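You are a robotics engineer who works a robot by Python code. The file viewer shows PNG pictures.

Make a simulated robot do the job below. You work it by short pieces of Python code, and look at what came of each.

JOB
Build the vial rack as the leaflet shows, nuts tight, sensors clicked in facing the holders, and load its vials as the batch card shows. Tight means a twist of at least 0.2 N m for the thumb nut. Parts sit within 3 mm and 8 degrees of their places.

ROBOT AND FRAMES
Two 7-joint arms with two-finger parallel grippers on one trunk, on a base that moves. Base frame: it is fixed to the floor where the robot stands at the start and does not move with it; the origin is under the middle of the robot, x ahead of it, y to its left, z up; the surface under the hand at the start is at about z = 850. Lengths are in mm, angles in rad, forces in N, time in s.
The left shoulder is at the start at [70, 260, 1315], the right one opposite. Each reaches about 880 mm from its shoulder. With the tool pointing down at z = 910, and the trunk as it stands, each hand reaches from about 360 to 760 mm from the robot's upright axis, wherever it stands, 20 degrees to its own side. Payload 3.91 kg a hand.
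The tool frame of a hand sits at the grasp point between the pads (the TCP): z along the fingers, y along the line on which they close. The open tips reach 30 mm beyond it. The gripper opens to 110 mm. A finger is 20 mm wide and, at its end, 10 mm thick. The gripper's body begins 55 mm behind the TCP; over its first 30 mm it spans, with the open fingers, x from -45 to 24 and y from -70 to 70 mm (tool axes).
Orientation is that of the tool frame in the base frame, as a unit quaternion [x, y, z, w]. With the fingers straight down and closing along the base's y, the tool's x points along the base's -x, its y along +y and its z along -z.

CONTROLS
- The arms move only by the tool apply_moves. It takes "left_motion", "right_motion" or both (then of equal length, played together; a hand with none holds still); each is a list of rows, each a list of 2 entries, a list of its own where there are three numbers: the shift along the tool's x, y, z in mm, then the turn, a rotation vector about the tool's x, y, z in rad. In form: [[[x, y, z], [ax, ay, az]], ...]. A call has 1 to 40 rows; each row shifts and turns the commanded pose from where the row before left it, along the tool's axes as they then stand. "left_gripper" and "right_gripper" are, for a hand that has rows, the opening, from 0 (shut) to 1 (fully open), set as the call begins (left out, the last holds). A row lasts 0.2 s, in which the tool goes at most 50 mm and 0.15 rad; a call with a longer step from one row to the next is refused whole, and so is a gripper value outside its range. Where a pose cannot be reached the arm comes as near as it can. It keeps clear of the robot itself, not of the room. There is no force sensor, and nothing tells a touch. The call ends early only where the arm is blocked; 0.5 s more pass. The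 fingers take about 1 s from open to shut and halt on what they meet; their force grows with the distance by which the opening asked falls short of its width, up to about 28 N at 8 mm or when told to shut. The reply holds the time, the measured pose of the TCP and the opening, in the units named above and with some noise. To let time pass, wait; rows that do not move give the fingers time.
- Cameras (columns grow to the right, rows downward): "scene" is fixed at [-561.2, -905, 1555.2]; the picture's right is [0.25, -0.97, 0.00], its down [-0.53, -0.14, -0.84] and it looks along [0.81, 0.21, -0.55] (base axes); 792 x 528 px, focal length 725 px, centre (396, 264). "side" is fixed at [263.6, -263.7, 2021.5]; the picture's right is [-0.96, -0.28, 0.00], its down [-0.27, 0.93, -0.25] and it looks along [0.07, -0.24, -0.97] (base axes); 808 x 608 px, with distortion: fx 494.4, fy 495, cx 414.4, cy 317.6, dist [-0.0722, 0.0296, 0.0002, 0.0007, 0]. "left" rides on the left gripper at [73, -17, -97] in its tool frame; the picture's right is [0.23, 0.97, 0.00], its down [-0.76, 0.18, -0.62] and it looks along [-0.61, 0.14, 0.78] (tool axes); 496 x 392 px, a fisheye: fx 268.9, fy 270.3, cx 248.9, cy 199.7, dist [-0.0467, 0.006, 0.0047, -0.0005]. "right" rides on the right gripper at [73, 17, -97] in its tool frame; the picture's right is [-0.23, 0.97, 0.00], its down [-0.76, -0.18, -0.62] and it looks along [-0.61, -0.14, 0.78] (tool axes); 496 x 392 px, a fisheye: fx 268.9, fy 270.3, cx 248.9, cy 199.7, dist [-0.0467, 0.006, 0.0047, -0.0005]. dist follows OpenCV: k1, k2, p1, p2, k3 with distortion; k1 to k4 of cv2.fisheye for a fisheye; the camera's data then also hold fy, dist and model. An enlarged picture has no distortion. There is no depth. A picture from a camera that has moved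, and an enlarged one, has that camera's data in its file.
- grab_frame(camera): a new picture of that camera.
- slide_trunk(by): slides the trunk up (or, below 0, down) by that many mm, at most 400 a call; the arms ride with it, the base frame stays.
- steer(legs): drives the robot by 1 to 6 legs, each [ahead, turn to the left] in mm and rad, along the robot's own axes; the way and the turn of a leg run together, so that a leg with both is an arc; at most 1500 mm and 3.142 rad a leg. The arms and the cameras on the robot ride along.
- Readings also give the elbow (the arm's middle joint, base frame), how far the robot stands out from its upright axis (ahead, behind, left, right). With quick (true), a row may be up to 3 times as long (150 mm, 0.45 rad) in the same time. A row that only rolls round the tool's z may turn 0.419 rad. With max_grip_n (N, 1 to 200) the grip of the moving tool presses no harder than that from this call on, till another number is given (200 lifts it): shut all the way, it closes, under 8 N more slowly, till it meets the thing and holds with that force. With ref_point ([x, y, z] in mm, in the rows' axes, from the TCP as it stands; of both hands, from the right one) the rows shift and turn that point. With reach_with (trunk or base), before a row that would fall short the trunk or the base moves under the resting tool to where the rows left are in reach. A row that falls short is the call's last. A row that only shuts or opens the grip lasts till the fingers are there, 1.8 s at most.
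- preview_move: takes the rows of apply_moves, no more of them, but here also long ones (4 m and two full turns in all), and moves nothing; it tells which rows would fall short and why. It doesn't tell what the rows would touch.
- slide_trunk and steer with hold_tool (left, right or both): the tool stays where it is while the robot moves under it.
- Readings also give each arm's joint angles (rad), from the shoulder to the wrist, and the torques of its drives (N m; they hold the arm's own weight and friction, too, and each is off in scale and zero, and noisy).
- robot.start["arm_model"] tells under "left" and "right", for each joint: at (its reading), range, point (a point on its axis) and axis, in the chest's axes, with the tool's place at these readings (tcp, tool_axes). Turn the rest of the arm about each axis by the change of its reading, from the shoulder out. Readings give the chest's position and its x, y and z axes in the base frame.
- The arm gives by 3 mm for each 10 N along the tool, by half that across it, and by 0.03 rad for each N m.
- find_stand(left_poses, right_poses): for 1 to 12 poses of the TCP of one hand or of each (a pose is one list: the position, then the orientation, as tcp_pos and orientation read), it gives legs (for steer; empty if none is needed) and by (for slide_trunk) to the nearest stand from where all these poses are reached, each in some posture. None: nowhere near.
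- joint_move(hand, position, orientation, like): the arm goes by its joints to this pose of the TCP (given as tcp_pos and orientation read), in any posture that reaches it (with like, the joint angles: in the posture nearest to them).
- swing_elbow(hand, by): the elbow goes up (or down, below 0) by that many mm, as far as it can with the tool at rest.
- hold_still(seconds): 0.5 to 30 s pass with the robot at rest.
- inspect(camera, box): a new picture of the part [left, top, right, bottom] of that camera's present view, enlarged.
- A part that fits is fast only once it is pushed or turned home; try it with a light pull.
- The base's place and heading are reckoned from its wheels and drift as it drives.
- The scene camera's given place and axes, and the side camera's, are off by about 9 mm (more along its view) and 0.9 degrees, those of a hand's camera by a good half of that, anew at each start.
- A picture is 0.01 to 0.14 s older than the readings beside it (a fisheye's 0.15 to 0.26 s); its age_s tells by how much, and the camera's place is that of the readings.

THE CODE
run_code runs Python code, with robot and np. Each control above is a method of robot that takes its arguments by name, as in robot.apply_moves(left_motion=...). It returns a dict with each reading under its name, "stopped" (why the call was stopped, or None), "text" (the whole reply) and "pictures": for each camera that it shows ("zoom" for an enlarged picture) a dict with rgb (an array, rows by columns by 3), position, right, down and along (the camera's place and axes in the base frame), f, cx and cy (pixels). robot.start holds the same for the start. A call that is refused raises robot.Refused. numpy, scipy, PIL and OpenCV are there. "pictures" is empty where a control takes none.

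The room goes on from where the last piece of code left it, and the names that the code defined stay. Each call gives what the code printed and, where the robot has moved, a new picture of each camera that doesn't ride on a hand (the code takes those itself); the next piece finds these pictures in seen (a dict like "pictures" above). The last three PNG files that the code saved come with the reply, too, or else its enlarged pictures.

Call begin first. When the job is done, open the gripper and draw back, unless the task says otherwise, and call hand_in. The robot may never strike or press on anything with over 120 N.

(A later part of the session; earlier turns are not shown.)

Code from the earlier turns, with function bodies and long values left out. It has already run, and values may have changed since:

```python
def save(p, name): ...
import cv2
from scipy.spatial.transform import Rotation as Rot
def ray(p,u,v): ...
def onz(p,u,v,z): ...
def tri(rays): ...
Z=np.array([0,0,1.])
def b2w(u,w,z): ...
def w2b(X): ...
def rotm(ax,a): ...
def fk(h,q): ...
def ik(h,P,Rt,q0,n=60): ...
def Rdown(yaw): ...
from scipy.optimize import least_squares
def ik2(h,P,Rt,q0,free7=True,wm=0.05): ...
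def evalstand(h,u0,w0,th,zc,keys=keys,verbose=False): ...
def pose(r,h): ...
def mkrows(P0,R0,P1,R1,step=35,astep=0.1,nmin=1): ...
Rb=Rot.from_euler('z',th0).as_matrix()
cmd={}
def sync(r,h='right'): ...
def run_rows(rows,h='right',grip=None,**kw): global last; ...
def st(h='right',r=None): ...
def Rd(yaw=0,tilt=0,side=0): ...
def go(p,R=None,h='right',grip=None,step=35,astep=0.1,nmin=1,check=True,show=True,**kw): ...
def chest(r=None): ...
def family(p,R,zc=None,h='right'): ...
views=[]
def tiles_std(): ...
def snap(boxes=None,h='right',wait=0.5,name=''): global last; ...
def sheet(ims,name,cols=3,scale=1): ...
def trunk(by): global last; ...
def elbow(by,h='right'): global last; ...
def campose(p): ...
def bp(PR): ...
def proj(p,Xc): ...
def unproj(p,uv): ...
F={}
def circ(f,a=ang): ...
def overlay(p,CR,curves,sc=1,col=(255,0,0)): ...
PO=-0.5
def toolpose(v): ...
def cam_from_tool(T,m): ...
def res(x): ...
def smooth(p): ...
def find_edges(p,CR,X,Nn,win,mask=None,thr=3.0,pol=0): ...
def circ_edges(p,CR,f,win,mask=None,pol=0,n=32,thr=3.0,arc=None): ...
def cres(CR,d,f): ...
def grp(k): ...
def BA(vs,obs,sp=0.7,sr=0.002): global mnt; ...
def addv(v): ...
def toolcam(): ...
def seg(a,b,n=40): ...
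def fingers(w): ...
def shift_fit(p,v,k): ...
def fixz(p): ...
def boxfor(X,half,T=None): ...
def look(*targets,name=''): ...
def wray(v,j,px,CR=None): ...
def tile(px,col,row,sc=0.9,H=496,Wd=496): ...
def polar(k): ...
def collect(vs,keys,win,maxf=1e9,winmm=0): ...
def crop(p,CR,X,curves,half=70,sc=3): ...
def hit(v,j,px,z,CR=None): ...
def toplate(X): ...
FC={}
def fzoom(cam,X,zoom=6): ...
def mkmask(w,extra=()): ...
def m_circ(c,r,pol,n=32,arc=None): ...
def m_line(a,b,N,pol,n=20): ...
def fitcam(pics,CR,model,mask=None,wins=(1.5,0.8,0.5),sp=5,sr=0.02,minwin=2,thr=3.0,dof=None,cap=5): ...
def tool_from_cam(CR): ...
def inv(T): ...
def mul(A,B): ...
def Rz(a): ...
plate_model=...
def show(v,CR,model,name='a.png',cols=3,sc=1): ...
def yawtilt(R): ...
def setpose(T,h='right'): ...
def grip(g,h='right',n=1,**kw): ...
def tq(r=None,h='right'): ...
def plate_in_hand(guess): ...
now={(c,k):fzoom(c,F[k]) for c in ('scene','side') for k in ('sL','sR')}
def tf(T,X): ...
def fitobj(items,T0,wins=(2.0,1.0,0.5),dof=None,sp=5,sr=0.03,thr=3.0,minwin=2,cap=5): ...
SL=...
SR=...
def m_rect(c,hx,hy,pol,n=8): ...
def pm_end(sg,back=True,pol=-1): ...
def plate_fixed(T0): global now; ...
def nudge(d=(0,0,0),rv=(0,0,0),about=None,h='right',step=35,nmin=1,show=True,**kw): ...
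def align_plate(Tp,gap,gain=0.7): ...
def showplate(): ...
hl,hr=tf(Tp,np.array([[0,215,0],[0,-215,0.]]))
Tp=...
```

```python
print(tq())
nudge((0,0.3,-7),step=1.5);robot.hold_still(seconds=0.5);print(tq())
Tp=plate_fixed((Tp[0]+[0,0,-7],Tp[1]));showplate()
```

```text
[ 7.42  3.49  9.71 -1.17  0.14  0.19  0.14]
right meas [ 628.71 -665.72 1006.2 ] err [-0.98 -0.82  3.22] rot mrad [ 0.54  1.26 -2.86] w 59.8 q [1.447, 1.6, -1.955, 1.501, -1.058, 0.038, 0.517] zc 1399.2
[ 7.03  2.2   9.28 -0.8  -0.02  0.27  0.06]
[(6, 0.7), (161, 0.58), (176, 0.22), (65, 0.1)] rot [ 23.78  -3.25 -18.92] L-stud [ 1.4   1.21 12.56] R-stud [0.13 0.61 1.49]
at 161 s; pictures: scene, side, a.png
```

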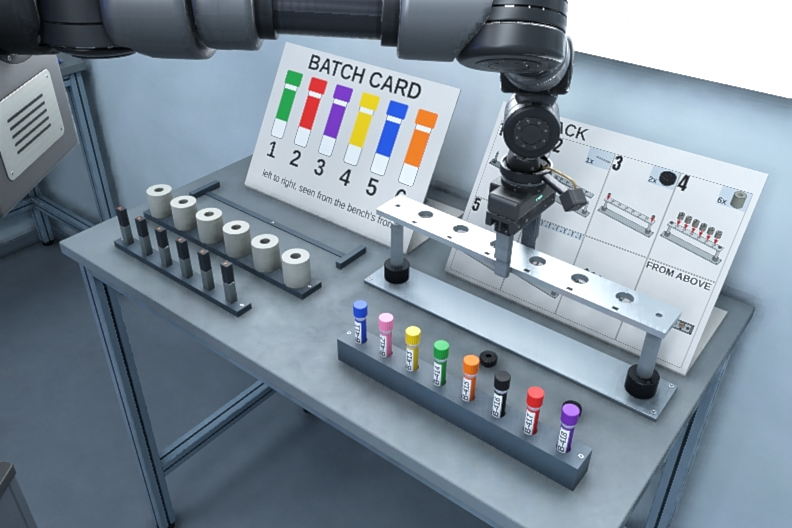

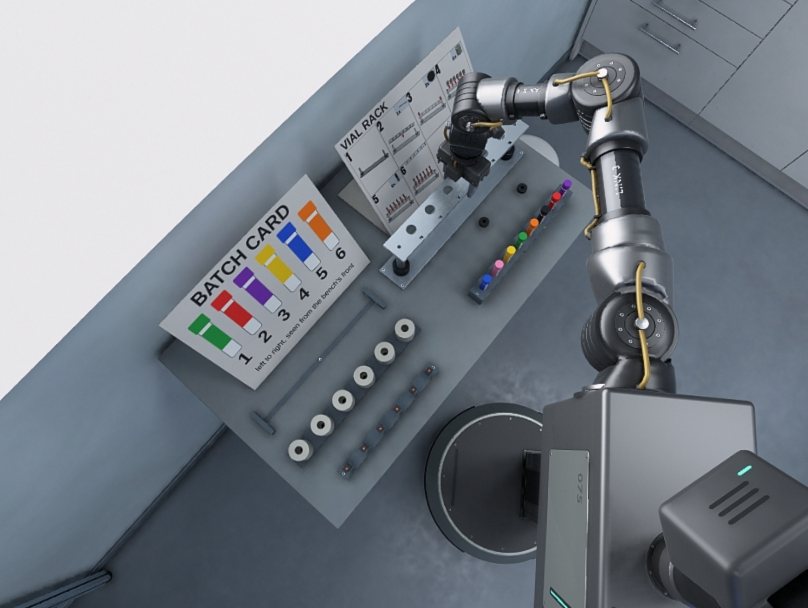

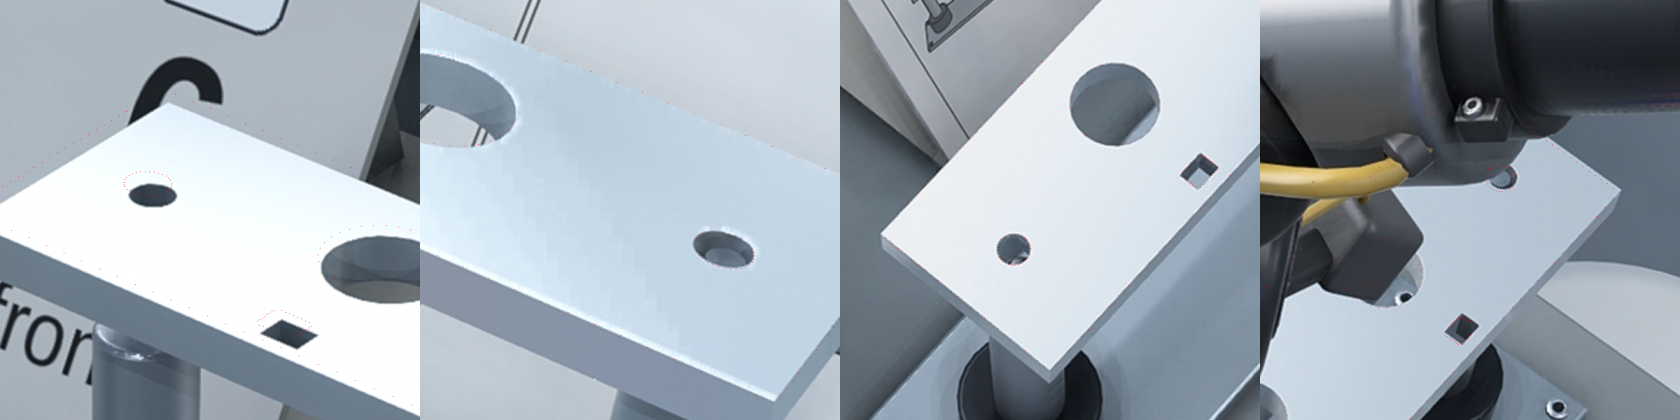

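```python
def end_fit(T0,sg):
    k='sL' if sg>0 else 'sR'
    items=[(now['scene',k],FC['scene'],pm_end(sg,pol=-1 if sg>0 else 0),None),(now['side',k],FC['side'],pm_end(sg) if sg>0 else pm_end(-1,False),None)]
    T,info=fitobj(items,T0,wins=(4,2,1,0.5),dof=[0,1,2]);h=tf(T,np.array([0,215.*sg,0]))
    print(k,info,'hole-stud',h-(SL if sg>0 else SR)[0]);return h
hl=end_fit(Tp,1);hr=end_fit(Tp,-1)
def from_ends(hl,hr):
    y=(hl-hr)/np.linalg.norm(hl-hr);x=np.cross(y,Z);x/=np.linalg.norm(x);return (hl+hr)/2,np.c_[x,y,np.cross(x,y)]
Tp=from_ends(hl,hr);hl=end_fit(Tp,1);hr=end_fit(Tp,-1);showplate()
```

```text
sL [(176, 0.55), (176, 0.12)] hole-stud [ 2.06  0.45 10.14]
sR [(160, 0.53), (87, 0.14)] hole-stud [0.15 0.75 1.47]
sL [(176, 0.24), (176, 0.15)] hole-stud [2.08 0.42 9.94]
sR [(161, 0.32), (98, 0.4)] hole-stud [0.07 0.75 1.62]
at 161 s; pictures: a.png
```

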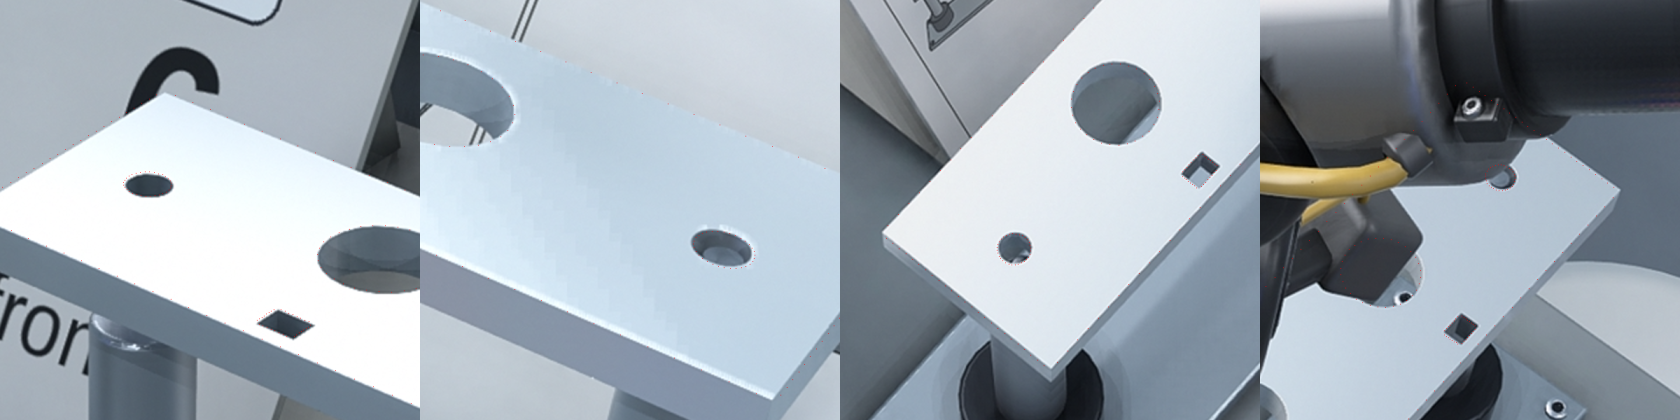

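```python
nudge((-1.0,-0.2,0),(0,0,0.0048),nmin=3)
nudge((0,0,-1.5),(-0.008,0,0),about=(0,0,-20),nmin=3);robot.hold_still(seconds=0.5);print(tq())
def both():
    global now,Tp
    now={(c,k):fzoom(c,F[k]) for c in ('scene','side') for k in ('sL','sR')}
    for i in range(2):
        hl=end_fit(Tp,1);hr=end_fit(Tp,-1);Tp=from_ends(hl,hr)
    showplate()
both()
```

```text
right meas [ 626.02 -666.56 1004.9 ] err [-2.67 -1.46  1.92] rot mrad [-9.46  0.7  -2.15] w 59.8 q [1.442, 1.6, -1.957, 1.508, -1.058, 0.024, 0.517] zc 1399.2
right meas [ 628.16 -667.48 1003.1 ] err [-0.53 -2.54  1.62] rot mrad [-1.46  0.69 -2.15] w 59.8 q [1.44, 1.599, -1.958, 1.506, -1.054, 0.026, 0.517] zc 1399.2
[ 6.84  3.48  9.18 -1.39 -0.01  0.3   0.23]
sL [(173, 0.83), (176, 0.4)] hole-stud [-0.12 -0.35  6.64]
sR [(149, 1.22), (92, 0.53)] hole-stud [-0.4 -0.6  1.3]
sL [(176, 0.22), (176, 0.15)] hole-stud [-0.29 -0.36  6.34]
sR [(163, 0.35), (92, 0.19)] hole-stud [-0.04 -0.14  1.17]
at 164 s; pictures: scene, side, a.png
```

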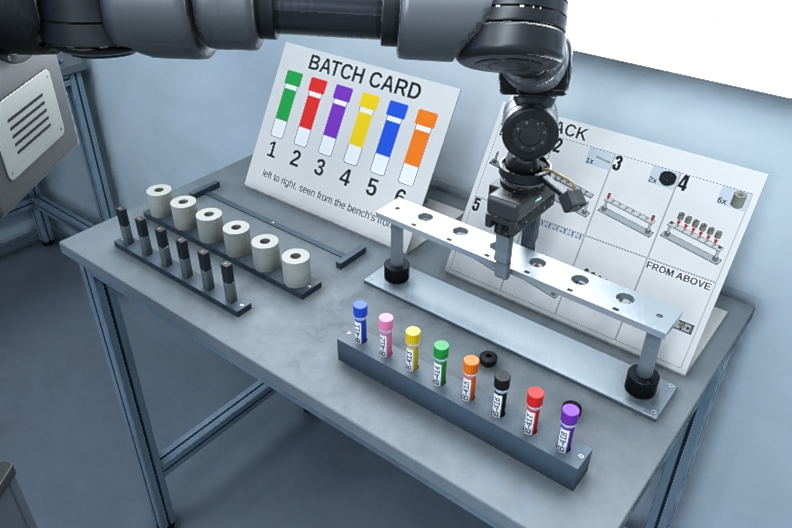

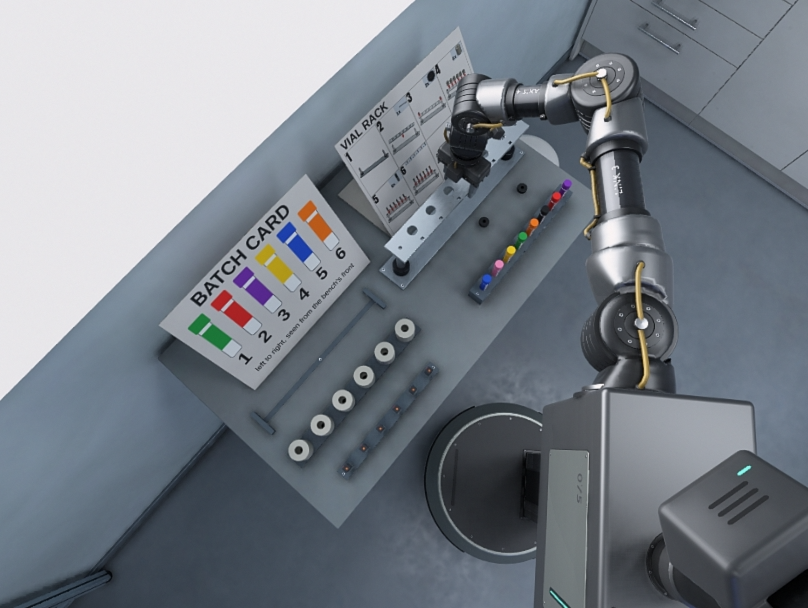

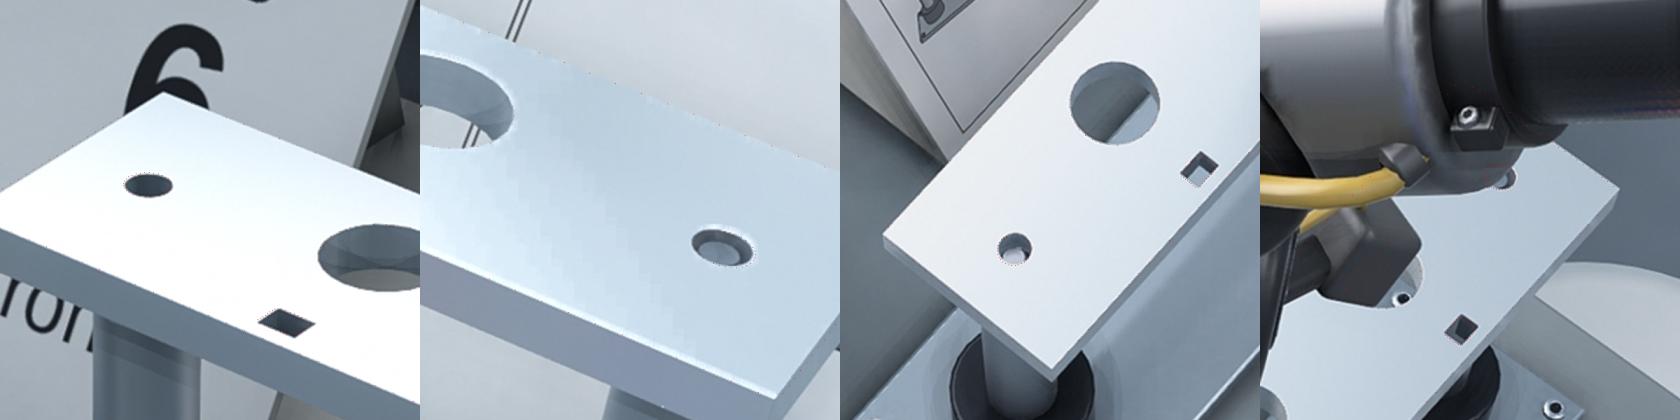

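```python
nudge((0,0.3,-7),(-0.008,0,0),about=(0,0,-20),step=2);print(tq())
nudge((0,0,-7.5),step=2);robot.hold_still(seconds=0.5);print(tq())
Tp=((SL[0]+SR[0])/2-[0,0,9.5],from_ends(SL[0],SR[0])[1]);both()
```

```text
right meas [ 628.68 -666.17  995.5 ] err [-0.01 -1.69  1.03] rot mrad [ 1.55 -3.21 -3.23] w 59.8 q [1.421, 1.585, -1.972, 1.503, -1.019, 0.021, 0.531] zc 1399.2
[ 7.92  4.57  9.57 -1.22  0.19  0.36  0.04]
right meas [ 627.8  -664.37  991.7 ] err [-0.89  0.11  4.73] rot mrad [-0.12 -2.1  -2.15] w 59.8 q [1.407, 1.576, -1.979, 1.494, -1.0, 0.024, 0.531] zc 1399.5
[ 5.53  2.75  7.45 -0.51  0.02  0.84  0.17]
sL [(169, 0.49), (167, 0.16)] hole-stud [-0.61  0.57 -8.08]
sR [(159, 0.62), (86, 0.14)] hole-stud [-0.1   0.74 -8.5 ]
sL [(169, 0.45), (167, 0.16)] hole-stud [-0.65  0.59 -8.05]
sR [(159, 0.59), (86, 0.14)] hole-stud [-0.04  0.78 -8.55]
at 166 s; pictures: scene, side, a.png
```

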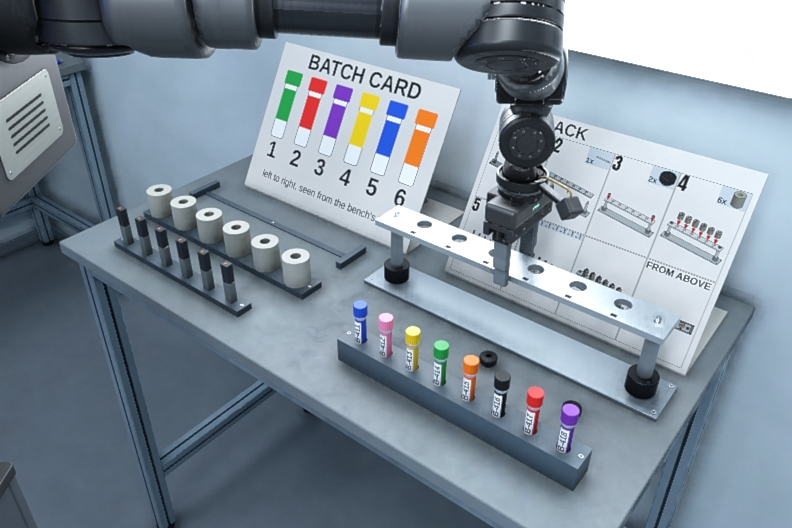

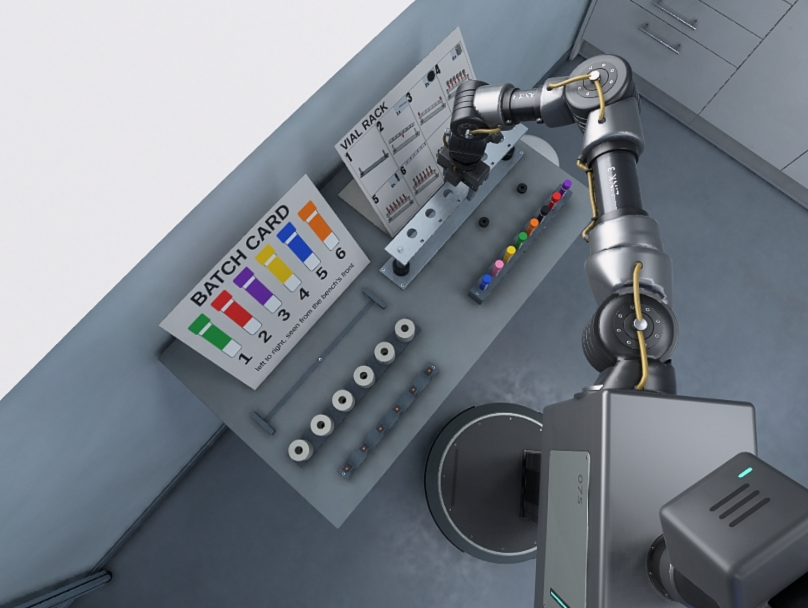

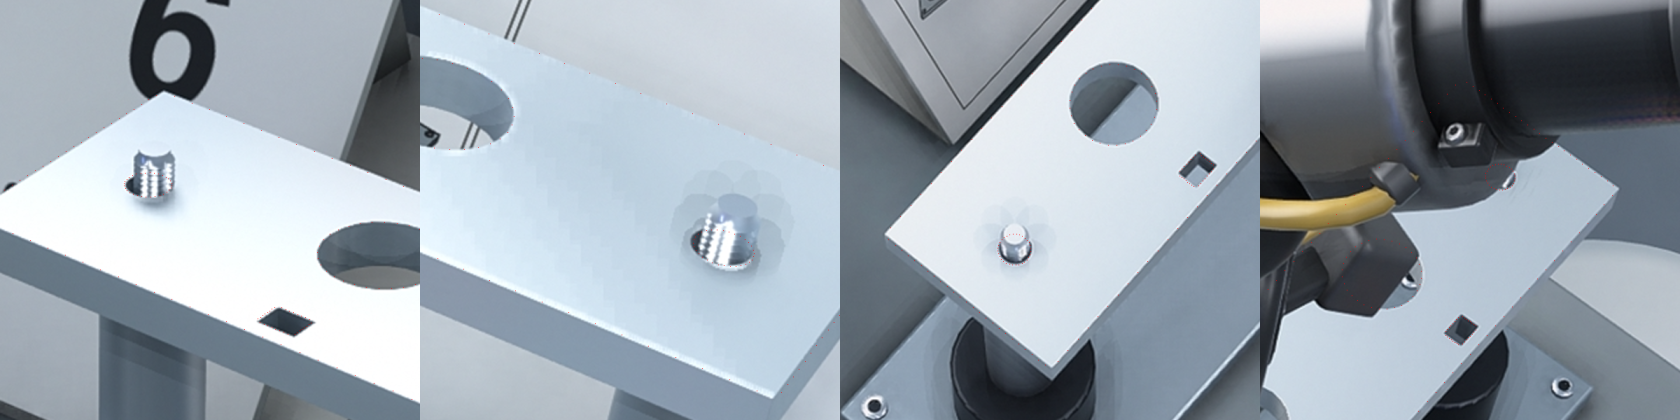

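```python
nudge((0,0,2));grip(0.8);st()
nudge((0,0,60),step=20)
both()
Track=(Tp[0].copy(),Tp[1].copy());print(Track[0],Rot.from_matrix(Track[1]).as_rotvec()*1e3)
v=look((tf(Track,np.array([7,33,0.])),60),(tf(Track,np.array([7,-33,0.])),60))
CR,info=fitcam(v['pics'],mul(inv(Track),v['CR']),plate_model,mkmask(v['w']),wins=(2.5,1,0.5))
T=mul(Track,tool_from_cam(CR));print(info,'tool by plate',T[0],yawtilt(T[1]),'reading',v['T'][0],yawtilt(v['T'][1]),'cmd',bp(cmd['right'])[0],yawtilt(bp(cmd['right'])[1]))
```

```text
right meas [ 627.76 -664.28  991.7 ] err [-0.93  0.2   2.73] rot mrad [-0.12 -2.1  -2.15] w 59.8 q [1.408, 1.578, -1.977, 1.497, -1.005, 0.023, 0.532] zc 1398.6
right meas [ 627.44 -663.55  989.7 ] err [-1.25  0.93  0.73] rot mrad [-2.34  1.8  -0.51] w 87.8 q [1.405, 1.574, -1.979, 1.496, -0.998, 0.024, 0.534] zc 1398.6
right meas [ 628.52 -667.55 1050.4 ] err [-0.18 -3.07  1.43] rot mrad [-0.12 -2.08 -0.47] w 87.8 q [1.492, 1.648, -1.817, 1.552, -1.248, -0.005, 0.504] zc 1399.1
sL [(169, 0.2), (167, 0.11)] hole-stud [-0.66  0.66 -8.07]
sR [(158, 0.27), (109, 0.49)] hole-stud [ 0.03  0.84 -8.61]
sL [(169, 0.2), (167, 0.11)] hole-stud [-0.66  0.66 -8.07]
sR [(158, 0.28), (109, 0.51)] hole-stud [ 0.04  0.84 -8.61]
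[ 628.33 -663.41  977.44] [ -0.65   0.   -14.3 ]
{'n': 234, 'med': 0.11, 'inl': 0.84} tool by plate [ 628.64 -665.52 1050.84] (np.float64(1.5573152579809044), array([-15.71,  -9.71])) reading [ 629.09 -667.03 1050.84] (np.float64(1.5569774002823482), array([-15.69,  -6.54])) cmd [ 628.69 -664.48 1048.97] (np.float64(1.5581924543588412), array([-14.3 ,  -5.13]))
at 170 s; pictures: scene, side, a.png
```

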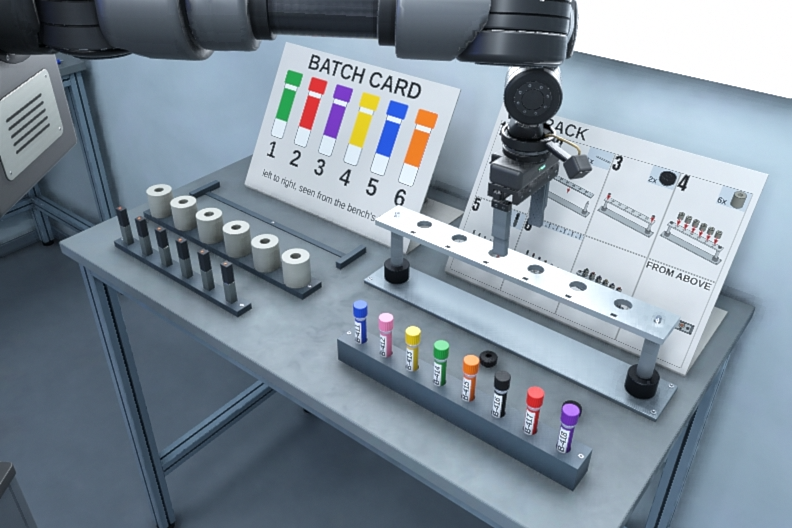

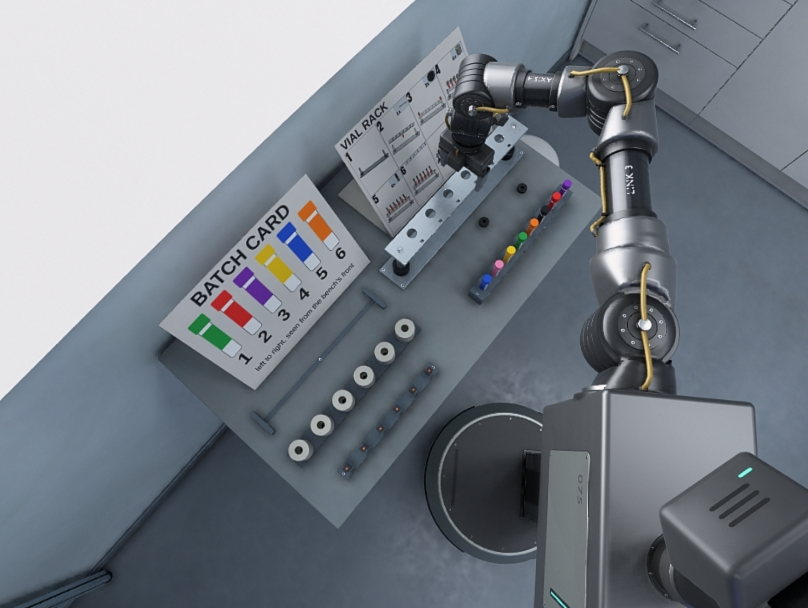

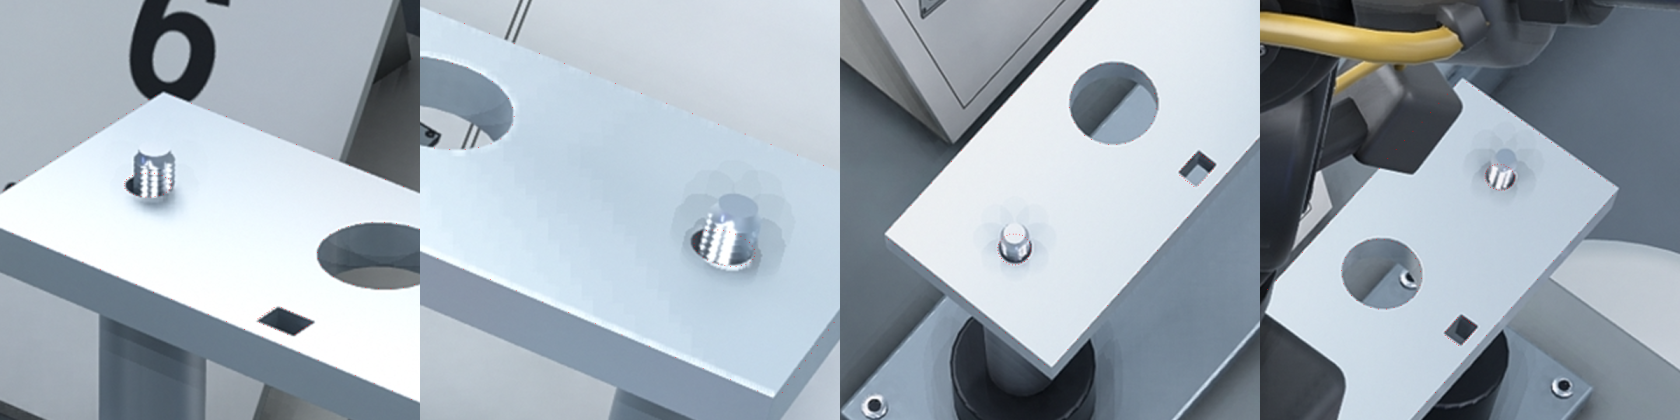

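```python
setpose(v['T'])
Track=(np.array([628.3,-663.9,977.3]),Rz(-0.0145))
def box_edges(x0,x1,y0,y1,z0,z1,n=40):
    o=[]
    for y in (y0,y1):
        for z in (z0,z1): o.append(seg((x0,y,z),(x1,y,z),n))
    for x in (x0,x1):
        for z in (z0,z1): o.append(seg((x,y0,z),(x,y1,z),n))
        for y in (y0,y1): o.append(seg((x,y,z0),(x,y,z1),n))
    return o
ims=[]
hd=np.arctan2(-680-FC['scene'][0][1],540-FC['scene'][0][0]);print(hd)
go((540,-680,1060),Rd(hd+np.pi/2),grip=0.45,astep=0.14)
v=addv(snap([]));views.pop();p=fzoom('scene',v['T'][0]+[0,0,70],3.2)
cv=[tf(v['T'],e) for e in box_edges(-45,24,-70,70,-85,-55)+fingers(49.5)]
ims.append(overlay(p,FC['scene'],cv,1))
go((540,-680,1060),Rd(-0.015),astep=0.14)
v=addv(snap([]));views.pop();p=fzoom('scene',v['T'][0]+[0,0,70],3.2)
cv=[tf(v['T'],e) for e in box_edges(-45,24,-70,70,-85,-55)+fingers(49.5)]
ims.append(overlay(p,FC['scene'],cv,1))
p=fzoom('side',v['T'][0]+[0,0,70],3.2);ims.append(overlay(p,FC['side'],cv,1))
sheet(ims,'a.png',cols=2)
```

```text
0.48536119057999083
right meas [ 538.74 -677.31 1061.1 ] err [-1.26  2.69  1.1 ] rot mrad [-3.22 -3.11  2.53] w 49.8 q [1.475, 1.874, -1.813, 1.866, -1.241, -0.072, 0.073] zc 1405.2
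right meas [ 539.5 -677.3 1059.5] err [-0.5  2.7 -0.5] rot mrad [-4.71  3.15 -3.15] w 49.8 q [1.457, 1.868, -1.81, 1.864, -1.234, -0.066, 2.154] zc 1404.4
at 176 s; pictures: scene, side, a.png
```

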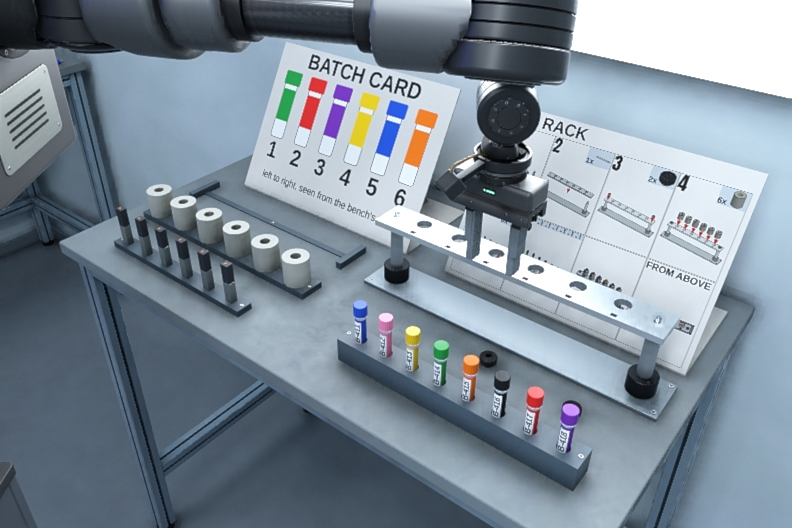

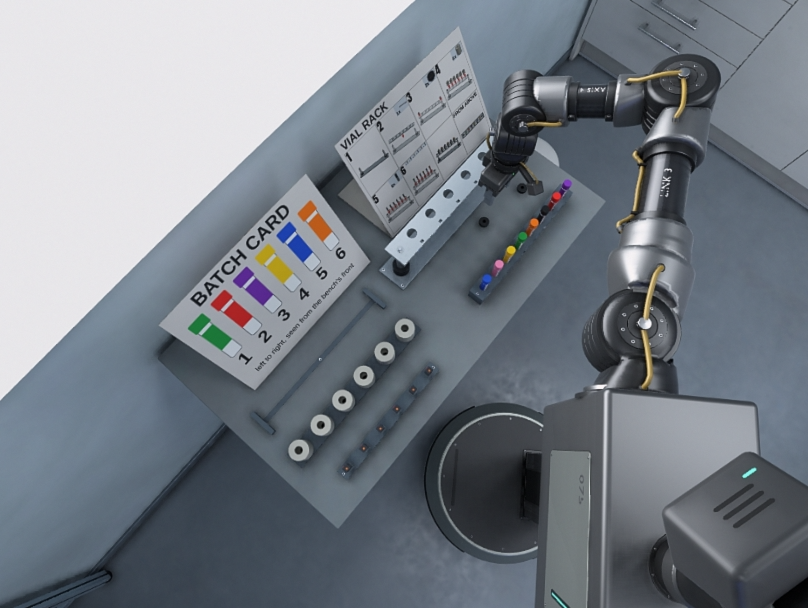

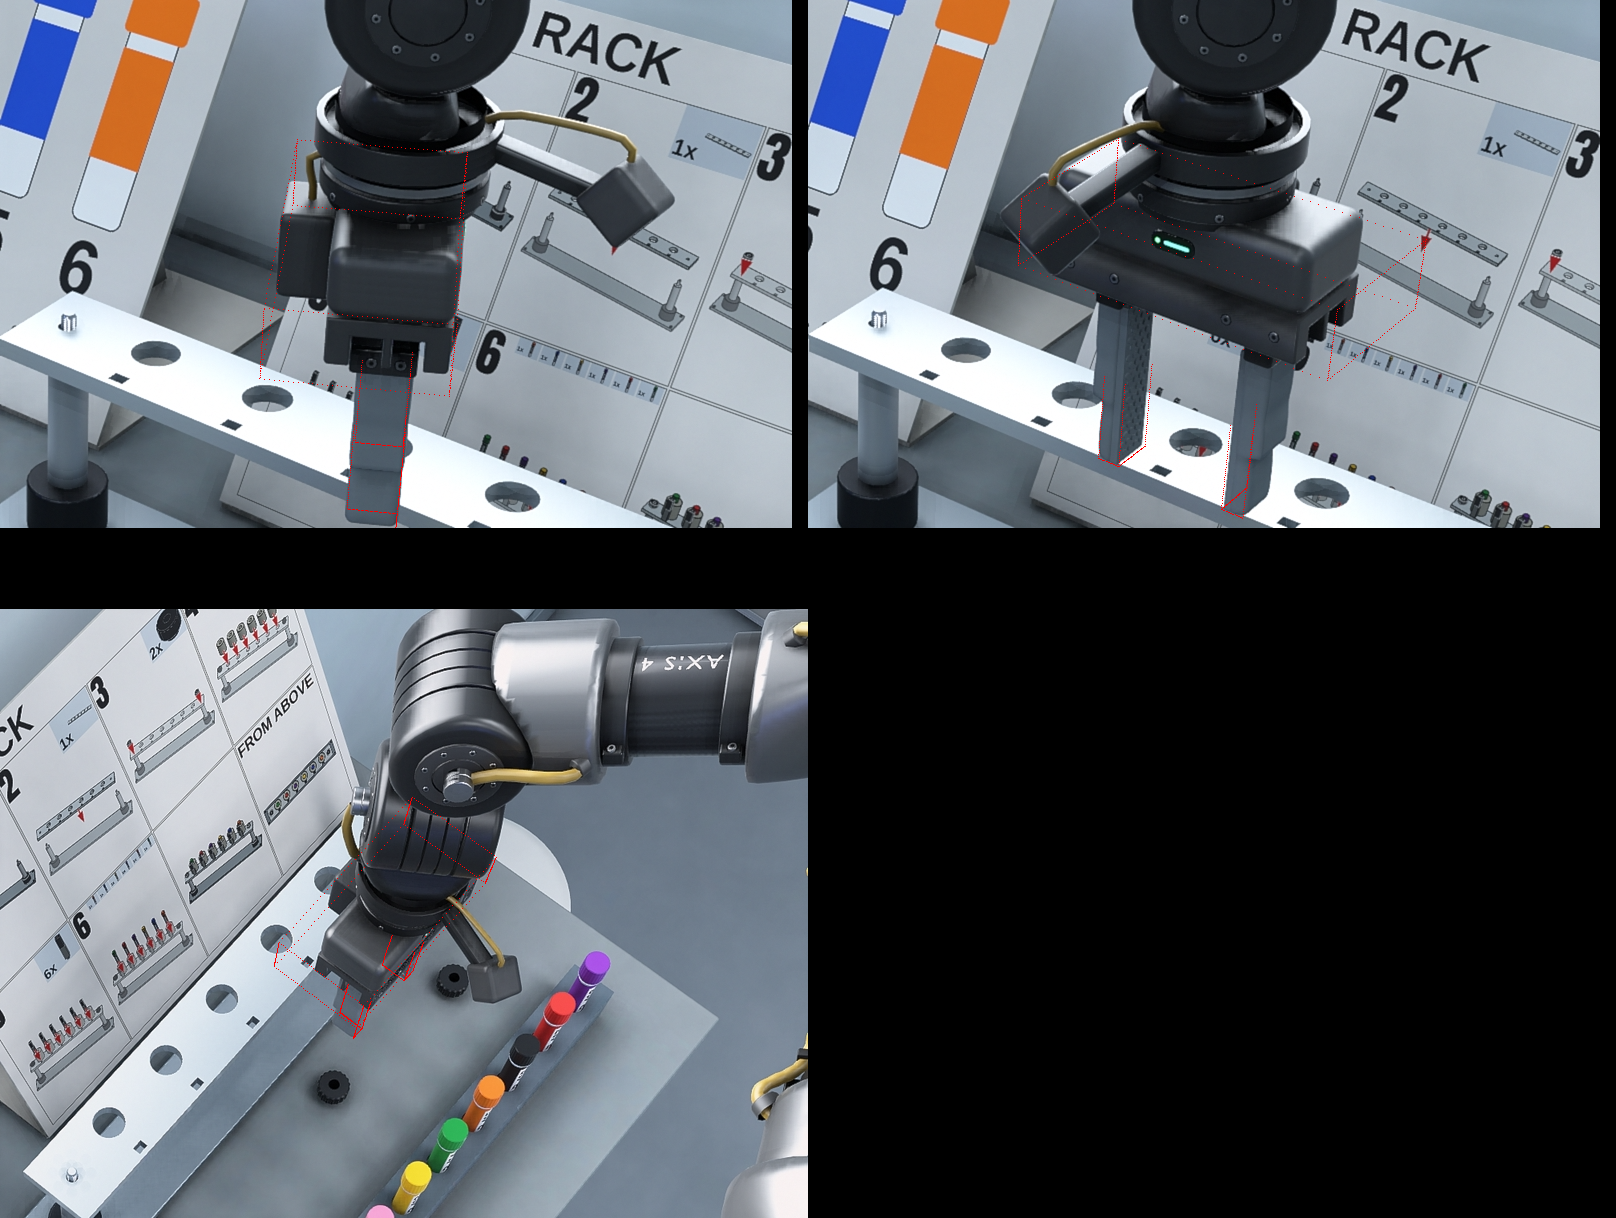

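```python
setpose(v['T'])
Y0=-0.015
go((543,-681.4,1000),Rd(Y0),grip=0.42);go((543,-681.4,935),Rd(Y0),step=15)
v=look((F['n1'],35))
pz=fzoom('scene',F['n1'])
nut_model=[m_circ((0,0,0),4.7,1,32)]
Tn,info=fitobj([(v['pics'][1],v['CR'],nut_model,None)],(np.array([547.3,-681.4,866.]),np.eye(3)),dof=[0,1]);print(Tn[0],info,'tool',v['T'][0])
cv=[circ(np.r_[Tn[0],4.7]),circ(np.r_[Tn[0],12.5]),circ(np.r_[Tn[0]-[0,0,10],12.5]),circ(np.r_[Tn[0]-[0,0,16],8])]
sheet([overlay(v['pics'][0],v['CR'],cv),overlay(v['pics'][1],v['CR'],cv),crop(pz,FC['scene'],Tn[0]-[0,0,5],cv,82,3)],'a.png')
```

```text
right meas [ 540.42 -682.46 1000.  ] err [-2.58 -1.06  0.  ] rot mrad [ 2.35 -1.57  5.1 ] w 45.8 q [1.422, 1.805, -1.997, 1.773, -1.002, -0.073, 2.103] zc 1397.9
right meas [ 541.26 -682.65  937.8 ] err [-1.74 -1.25  2.8 ] rot mrad [ 2.35 -1.57  5.1 ] w 45.8 q [1.339, 1.672, -2.201, 1.669, -0.705, -0.051, 2.129] zc 1397.9
[ 547.57 -680.94  866.  ] [(24, 0.89)] tool [ 542.04 -681.19  936.73]
at 179 s; pictures: scene, side, a.png
```

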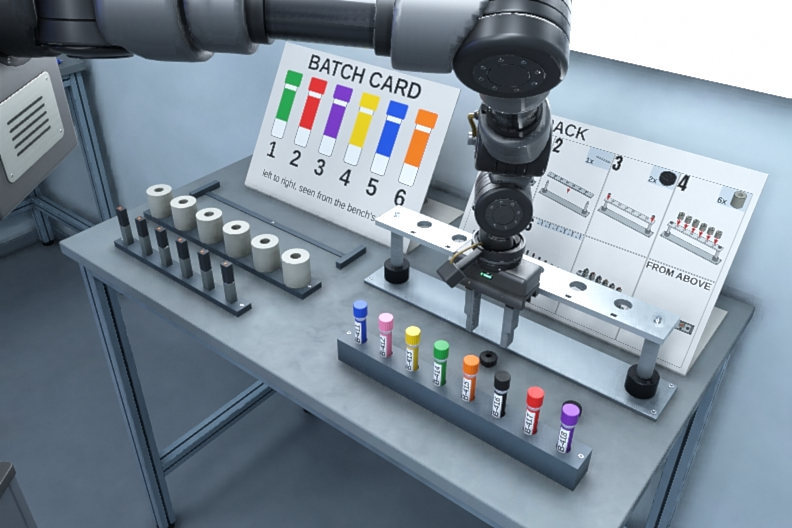

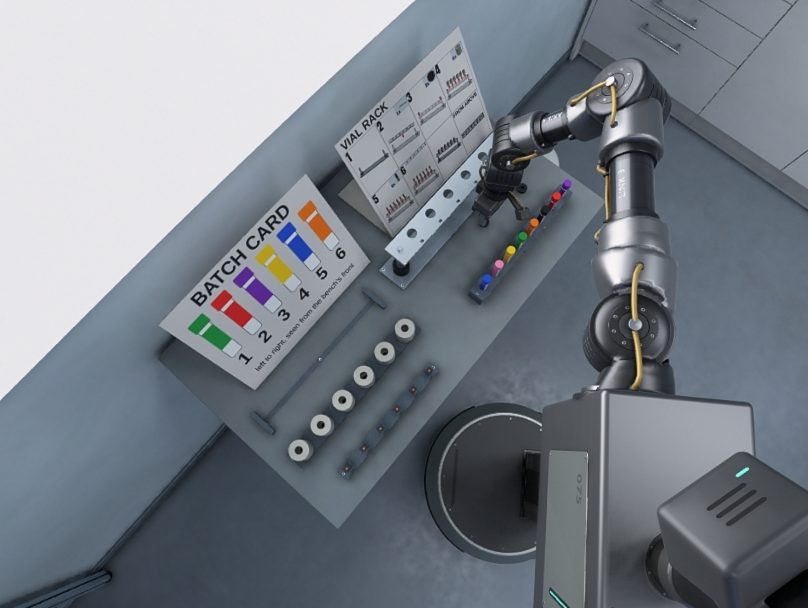

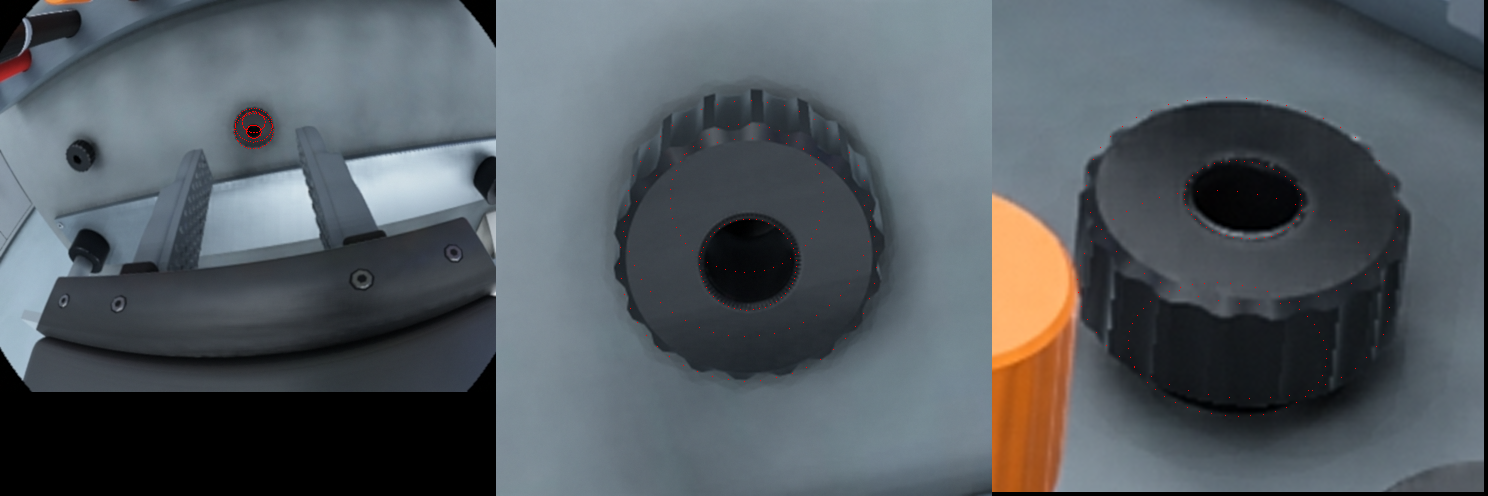

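```python
def fit_r(p,CR,c,r,pol,mask=None,win=6,arc=None):
    f=np.r_[c,r]
    for w_ in (win,3,2):
        idx,d,s,g=circ_edges(p,CR,f,w_,mask,pol,n=64,thr=1.5,arc=arc)
        o=least_squares(lambda x:cres(CR,d,np.r_[x[:2],f[2],x[2]])*s,f[[0,1,3]],loss='cauchy',f_scale=0.4);f=np.r_[o.x[:2],f[2],o.x[2]]
    return f,len(idx),np.median(np.abs(o.fun)).round(2)
print(fit_r(v['pics'][1],v['CR'],Tn[0],4.9,1),fit_r(v['pics'][1],v['CR'],Tn[0],11.9,-1,win=4))
setpose(v['T'])
go((546.8,-681.0,905),Rd(Y0),step=8)
v=look((Tn[0],40))
print(fit_r(v['pics'][1],v['CR'],Tn[0],4.9,1,win=12),v['T'][0])
p1=fzoom('side',[590,-681,975]);p2=fzoom('scene',[580,-681,965])
sheet([v['pics'][1]['rgb'],p1['rgb'],p2['rgb']],'a.png',scale=0.75)
```

```text
(array([ 547.28, -680.76,  866.  ,    4.98]), 64, np.float64(0.16)) (array([ 547.23, -680.79,  866.  ,   11.94]), 42, np.float64(0.05))
right meas [ 548.21 -684.11  906.8 ] err [ 1.41 -3.11  1.8 ] rot mrad [ 2.35 -1.57 -3.15] w 45.8 q [1.265, 1.571, -2.283, 1.58, -0.552, -0.007, 2.178] zc 1397.9
(array([ 546.86, -681.6 ,  866.  ,    4.67]), 53, np.float64(0.37)) [ 547.67 -683.02  904.95]
at 181 s; pictures: scene, side, a.png
```

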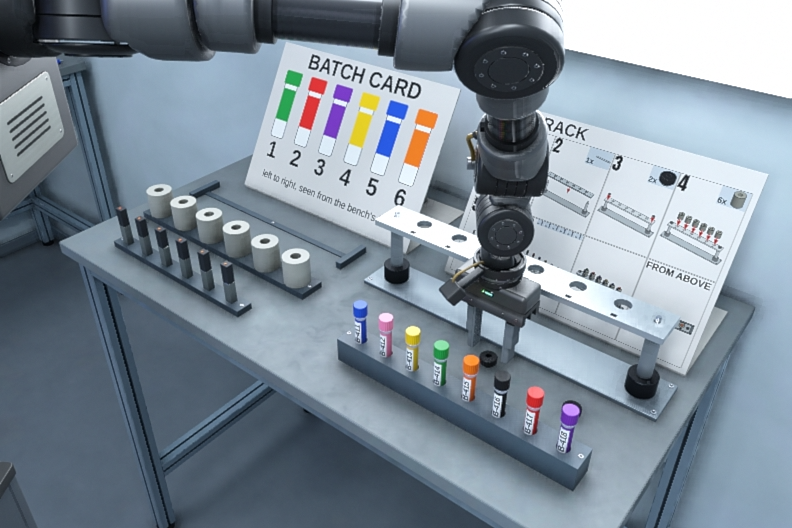

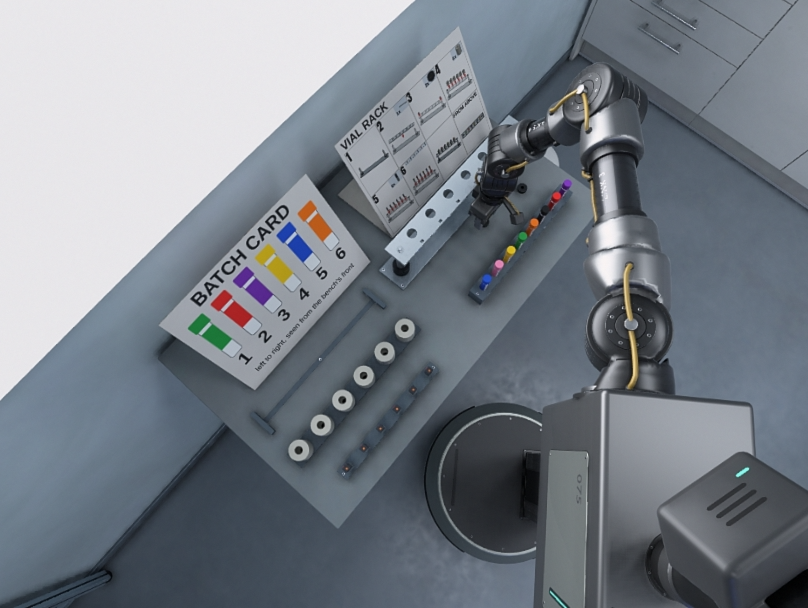

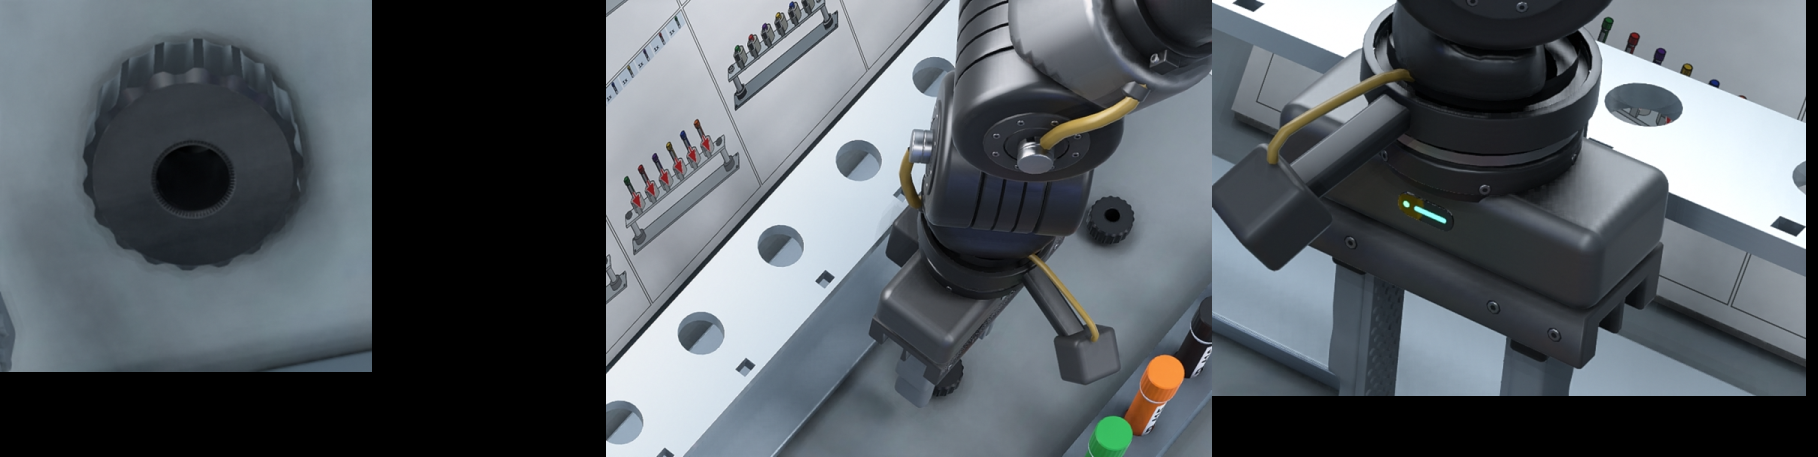

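```python
nut_model=[m_circ((0,0,0),4.98,1,48),m_circ((0,0,0),11.94,-1,64)]
def nut_fit(v,X0,dof=(0,1,2),j=1):
    T,info=fitobj([(v['pics'][j],v['CR'],nut_model[:1],None)],(np.array(X0,float),np.eye(3)),dof=[0,1],wins=(2.5,1.2),thr=1.5,cap=10)
    T,info=fitobj([(v['pics'][j],v['CR'],nut_model,None)],T,dof=list(dof),wins=(0.6,0.3,0.2),thr=1.5,cap=10)
    print('nut',T[0],info,'rel tool',T[0]-v['T'][0]);return T[0]
Xn=nut_fit(v,(547,-681.3,866))
d=Xn-v['T'][0]+[0,0,19]
nudge((d[0]-0.3,d[1],d[2]),step=5)
v=look((Xn,45));Xn=nut_fit(v,Xn)
sheet([overlay(p,v['CR'],[Xn+m[0] for m in nut_model]) for p in v['pics']],'a.png')
```

```text
nut [ 547.24 -681.79  865.81] [(32, 0.59)] rel tool [ -0.43   1.23 -39.14]
right meas [ 546.84 -682.2   884.4 ] err [ 0.77 -2.43 -0.46] rot mrad [ 4.32 -1.18 -3.15] w 45.8 q [1.199, 1.508, -2.32, 1.536, -0.449, 0.01, 2.215] zc 1397.9
nut [ 549.8  -681.89  862.52] [(37, 0.53)] rel tool [  2.16   0.66 -21.46]
at 182 s; pictures: scene, side, a.png
```

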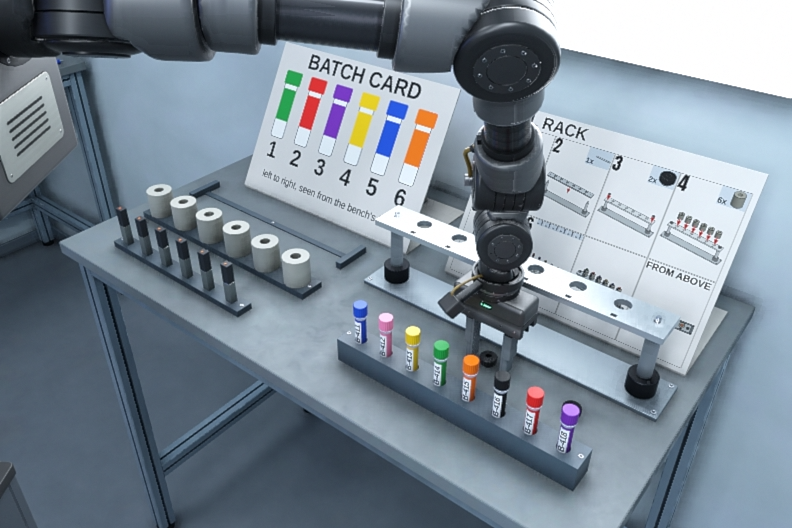

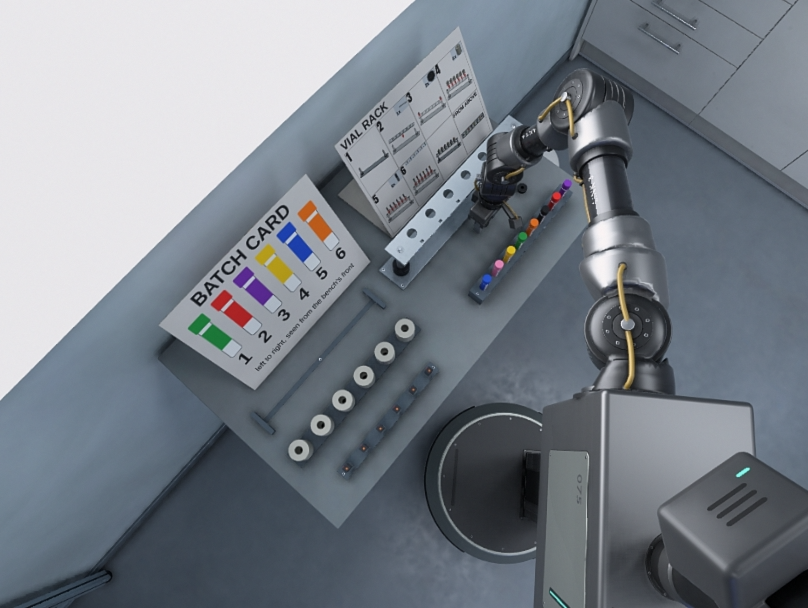

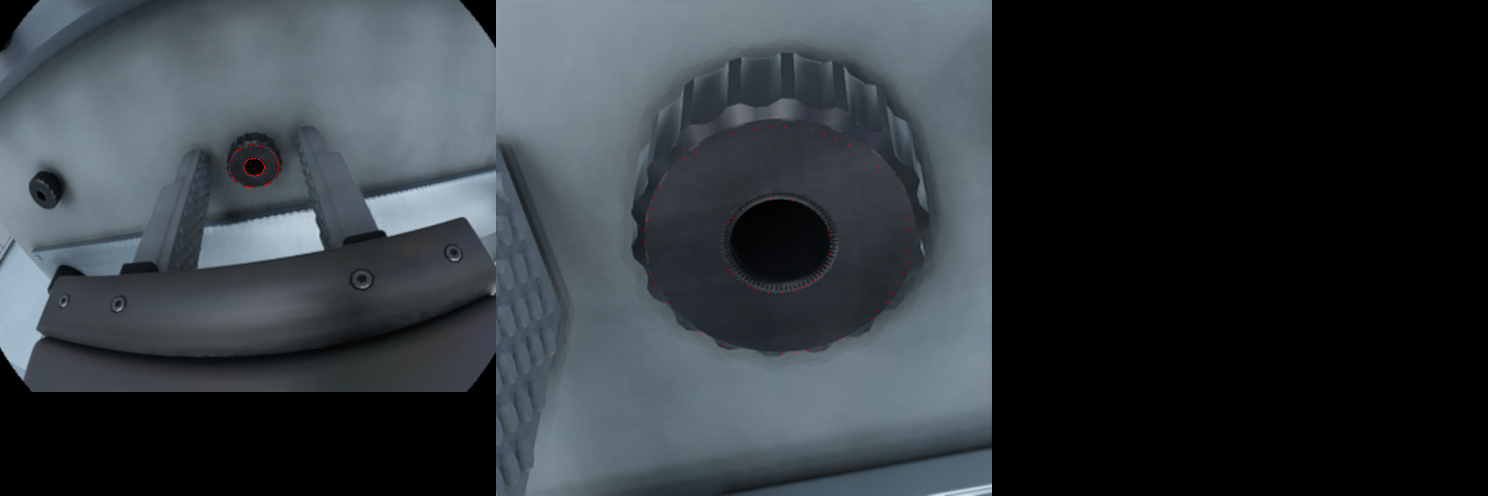

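```python
def bore(v,X0,z,j=1,r=4.2):
    p=v['pics'][j];g=smooth(p).mean(2);u0,v0=proj(p,(np.array(X0)-v['CR'][0])@v['CR'][1])[0]
    s=p['f']/np.linalg.norm(X0-v['CR'][0]);yy_,xx_=np.mgrid[:g.shape[0],:g.shape[1]];rr=np.hypot(xx_-u0,yy_-v0)
    lo=np.percentile(g[rr<4*s],20);hi=np.median(g[(rr>7*s)&(rr<9*s)])
    m=((g<lo+0.35*(hi-lo))&(rr<8.5*s)).astype(np.uint8);m=cv2.morphologyEx(m,cv2.MORPH_OPEN,np.ones((7,7),np.uint8))
    c=max(cv2.findContours(m,cv2.RETR_EXTERNAL,cv2.CHAIN_APPROX_NONE)[0],key=cv2.contourArea)[:,0].astype(float)
    d=unproj(p,c-PO);o=least_squares(lambda x:cres(v['CR'],d,np.r_[x[:2],z,x[2]]),np.r_[X0[:2],r],loss='cauchy',f_scale=0.05)
    return np.r_[o.x[:2],z,o.x[2]]
for vv in views[-3:]:
    b=bore(vv,np.array([547.3,-681.5,865]),865.0);print(b,b[:3]-vv['T'][0])
    for r0 in (11.9,):
        f,n,e=fit_r(vv['pics'][1],vv['CR'],np.r_[b[:2],865.8],r0,0,win=3);print('   ',f,n,e,f[:3]-vv['T'][0])
```

```text
[ 547.77 -680.92  865.      4.46] [  5.73   0.27 -71.73]
    [ 547.32 -680.81  865.8    11.96] 54 0.07 [  5.28   0.39 -70.93]
[ 547.02 -681.79  865.      4.36] [ -0.65   1.23 -39.95]
    [ 546.58 -681.67  865.8    11.94] 55 0.16 [ -1.09   1.35 -39.15]
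[ 547.94 -681.16  865.      4.28] [  0.3    1.39 -18.98]
    [ 547.41 -681.04  865.8    11.86] 52 0.16 [ -0.23   1.5  -18.18]
at 182 s; pictures: none, as the robot has not moved
```

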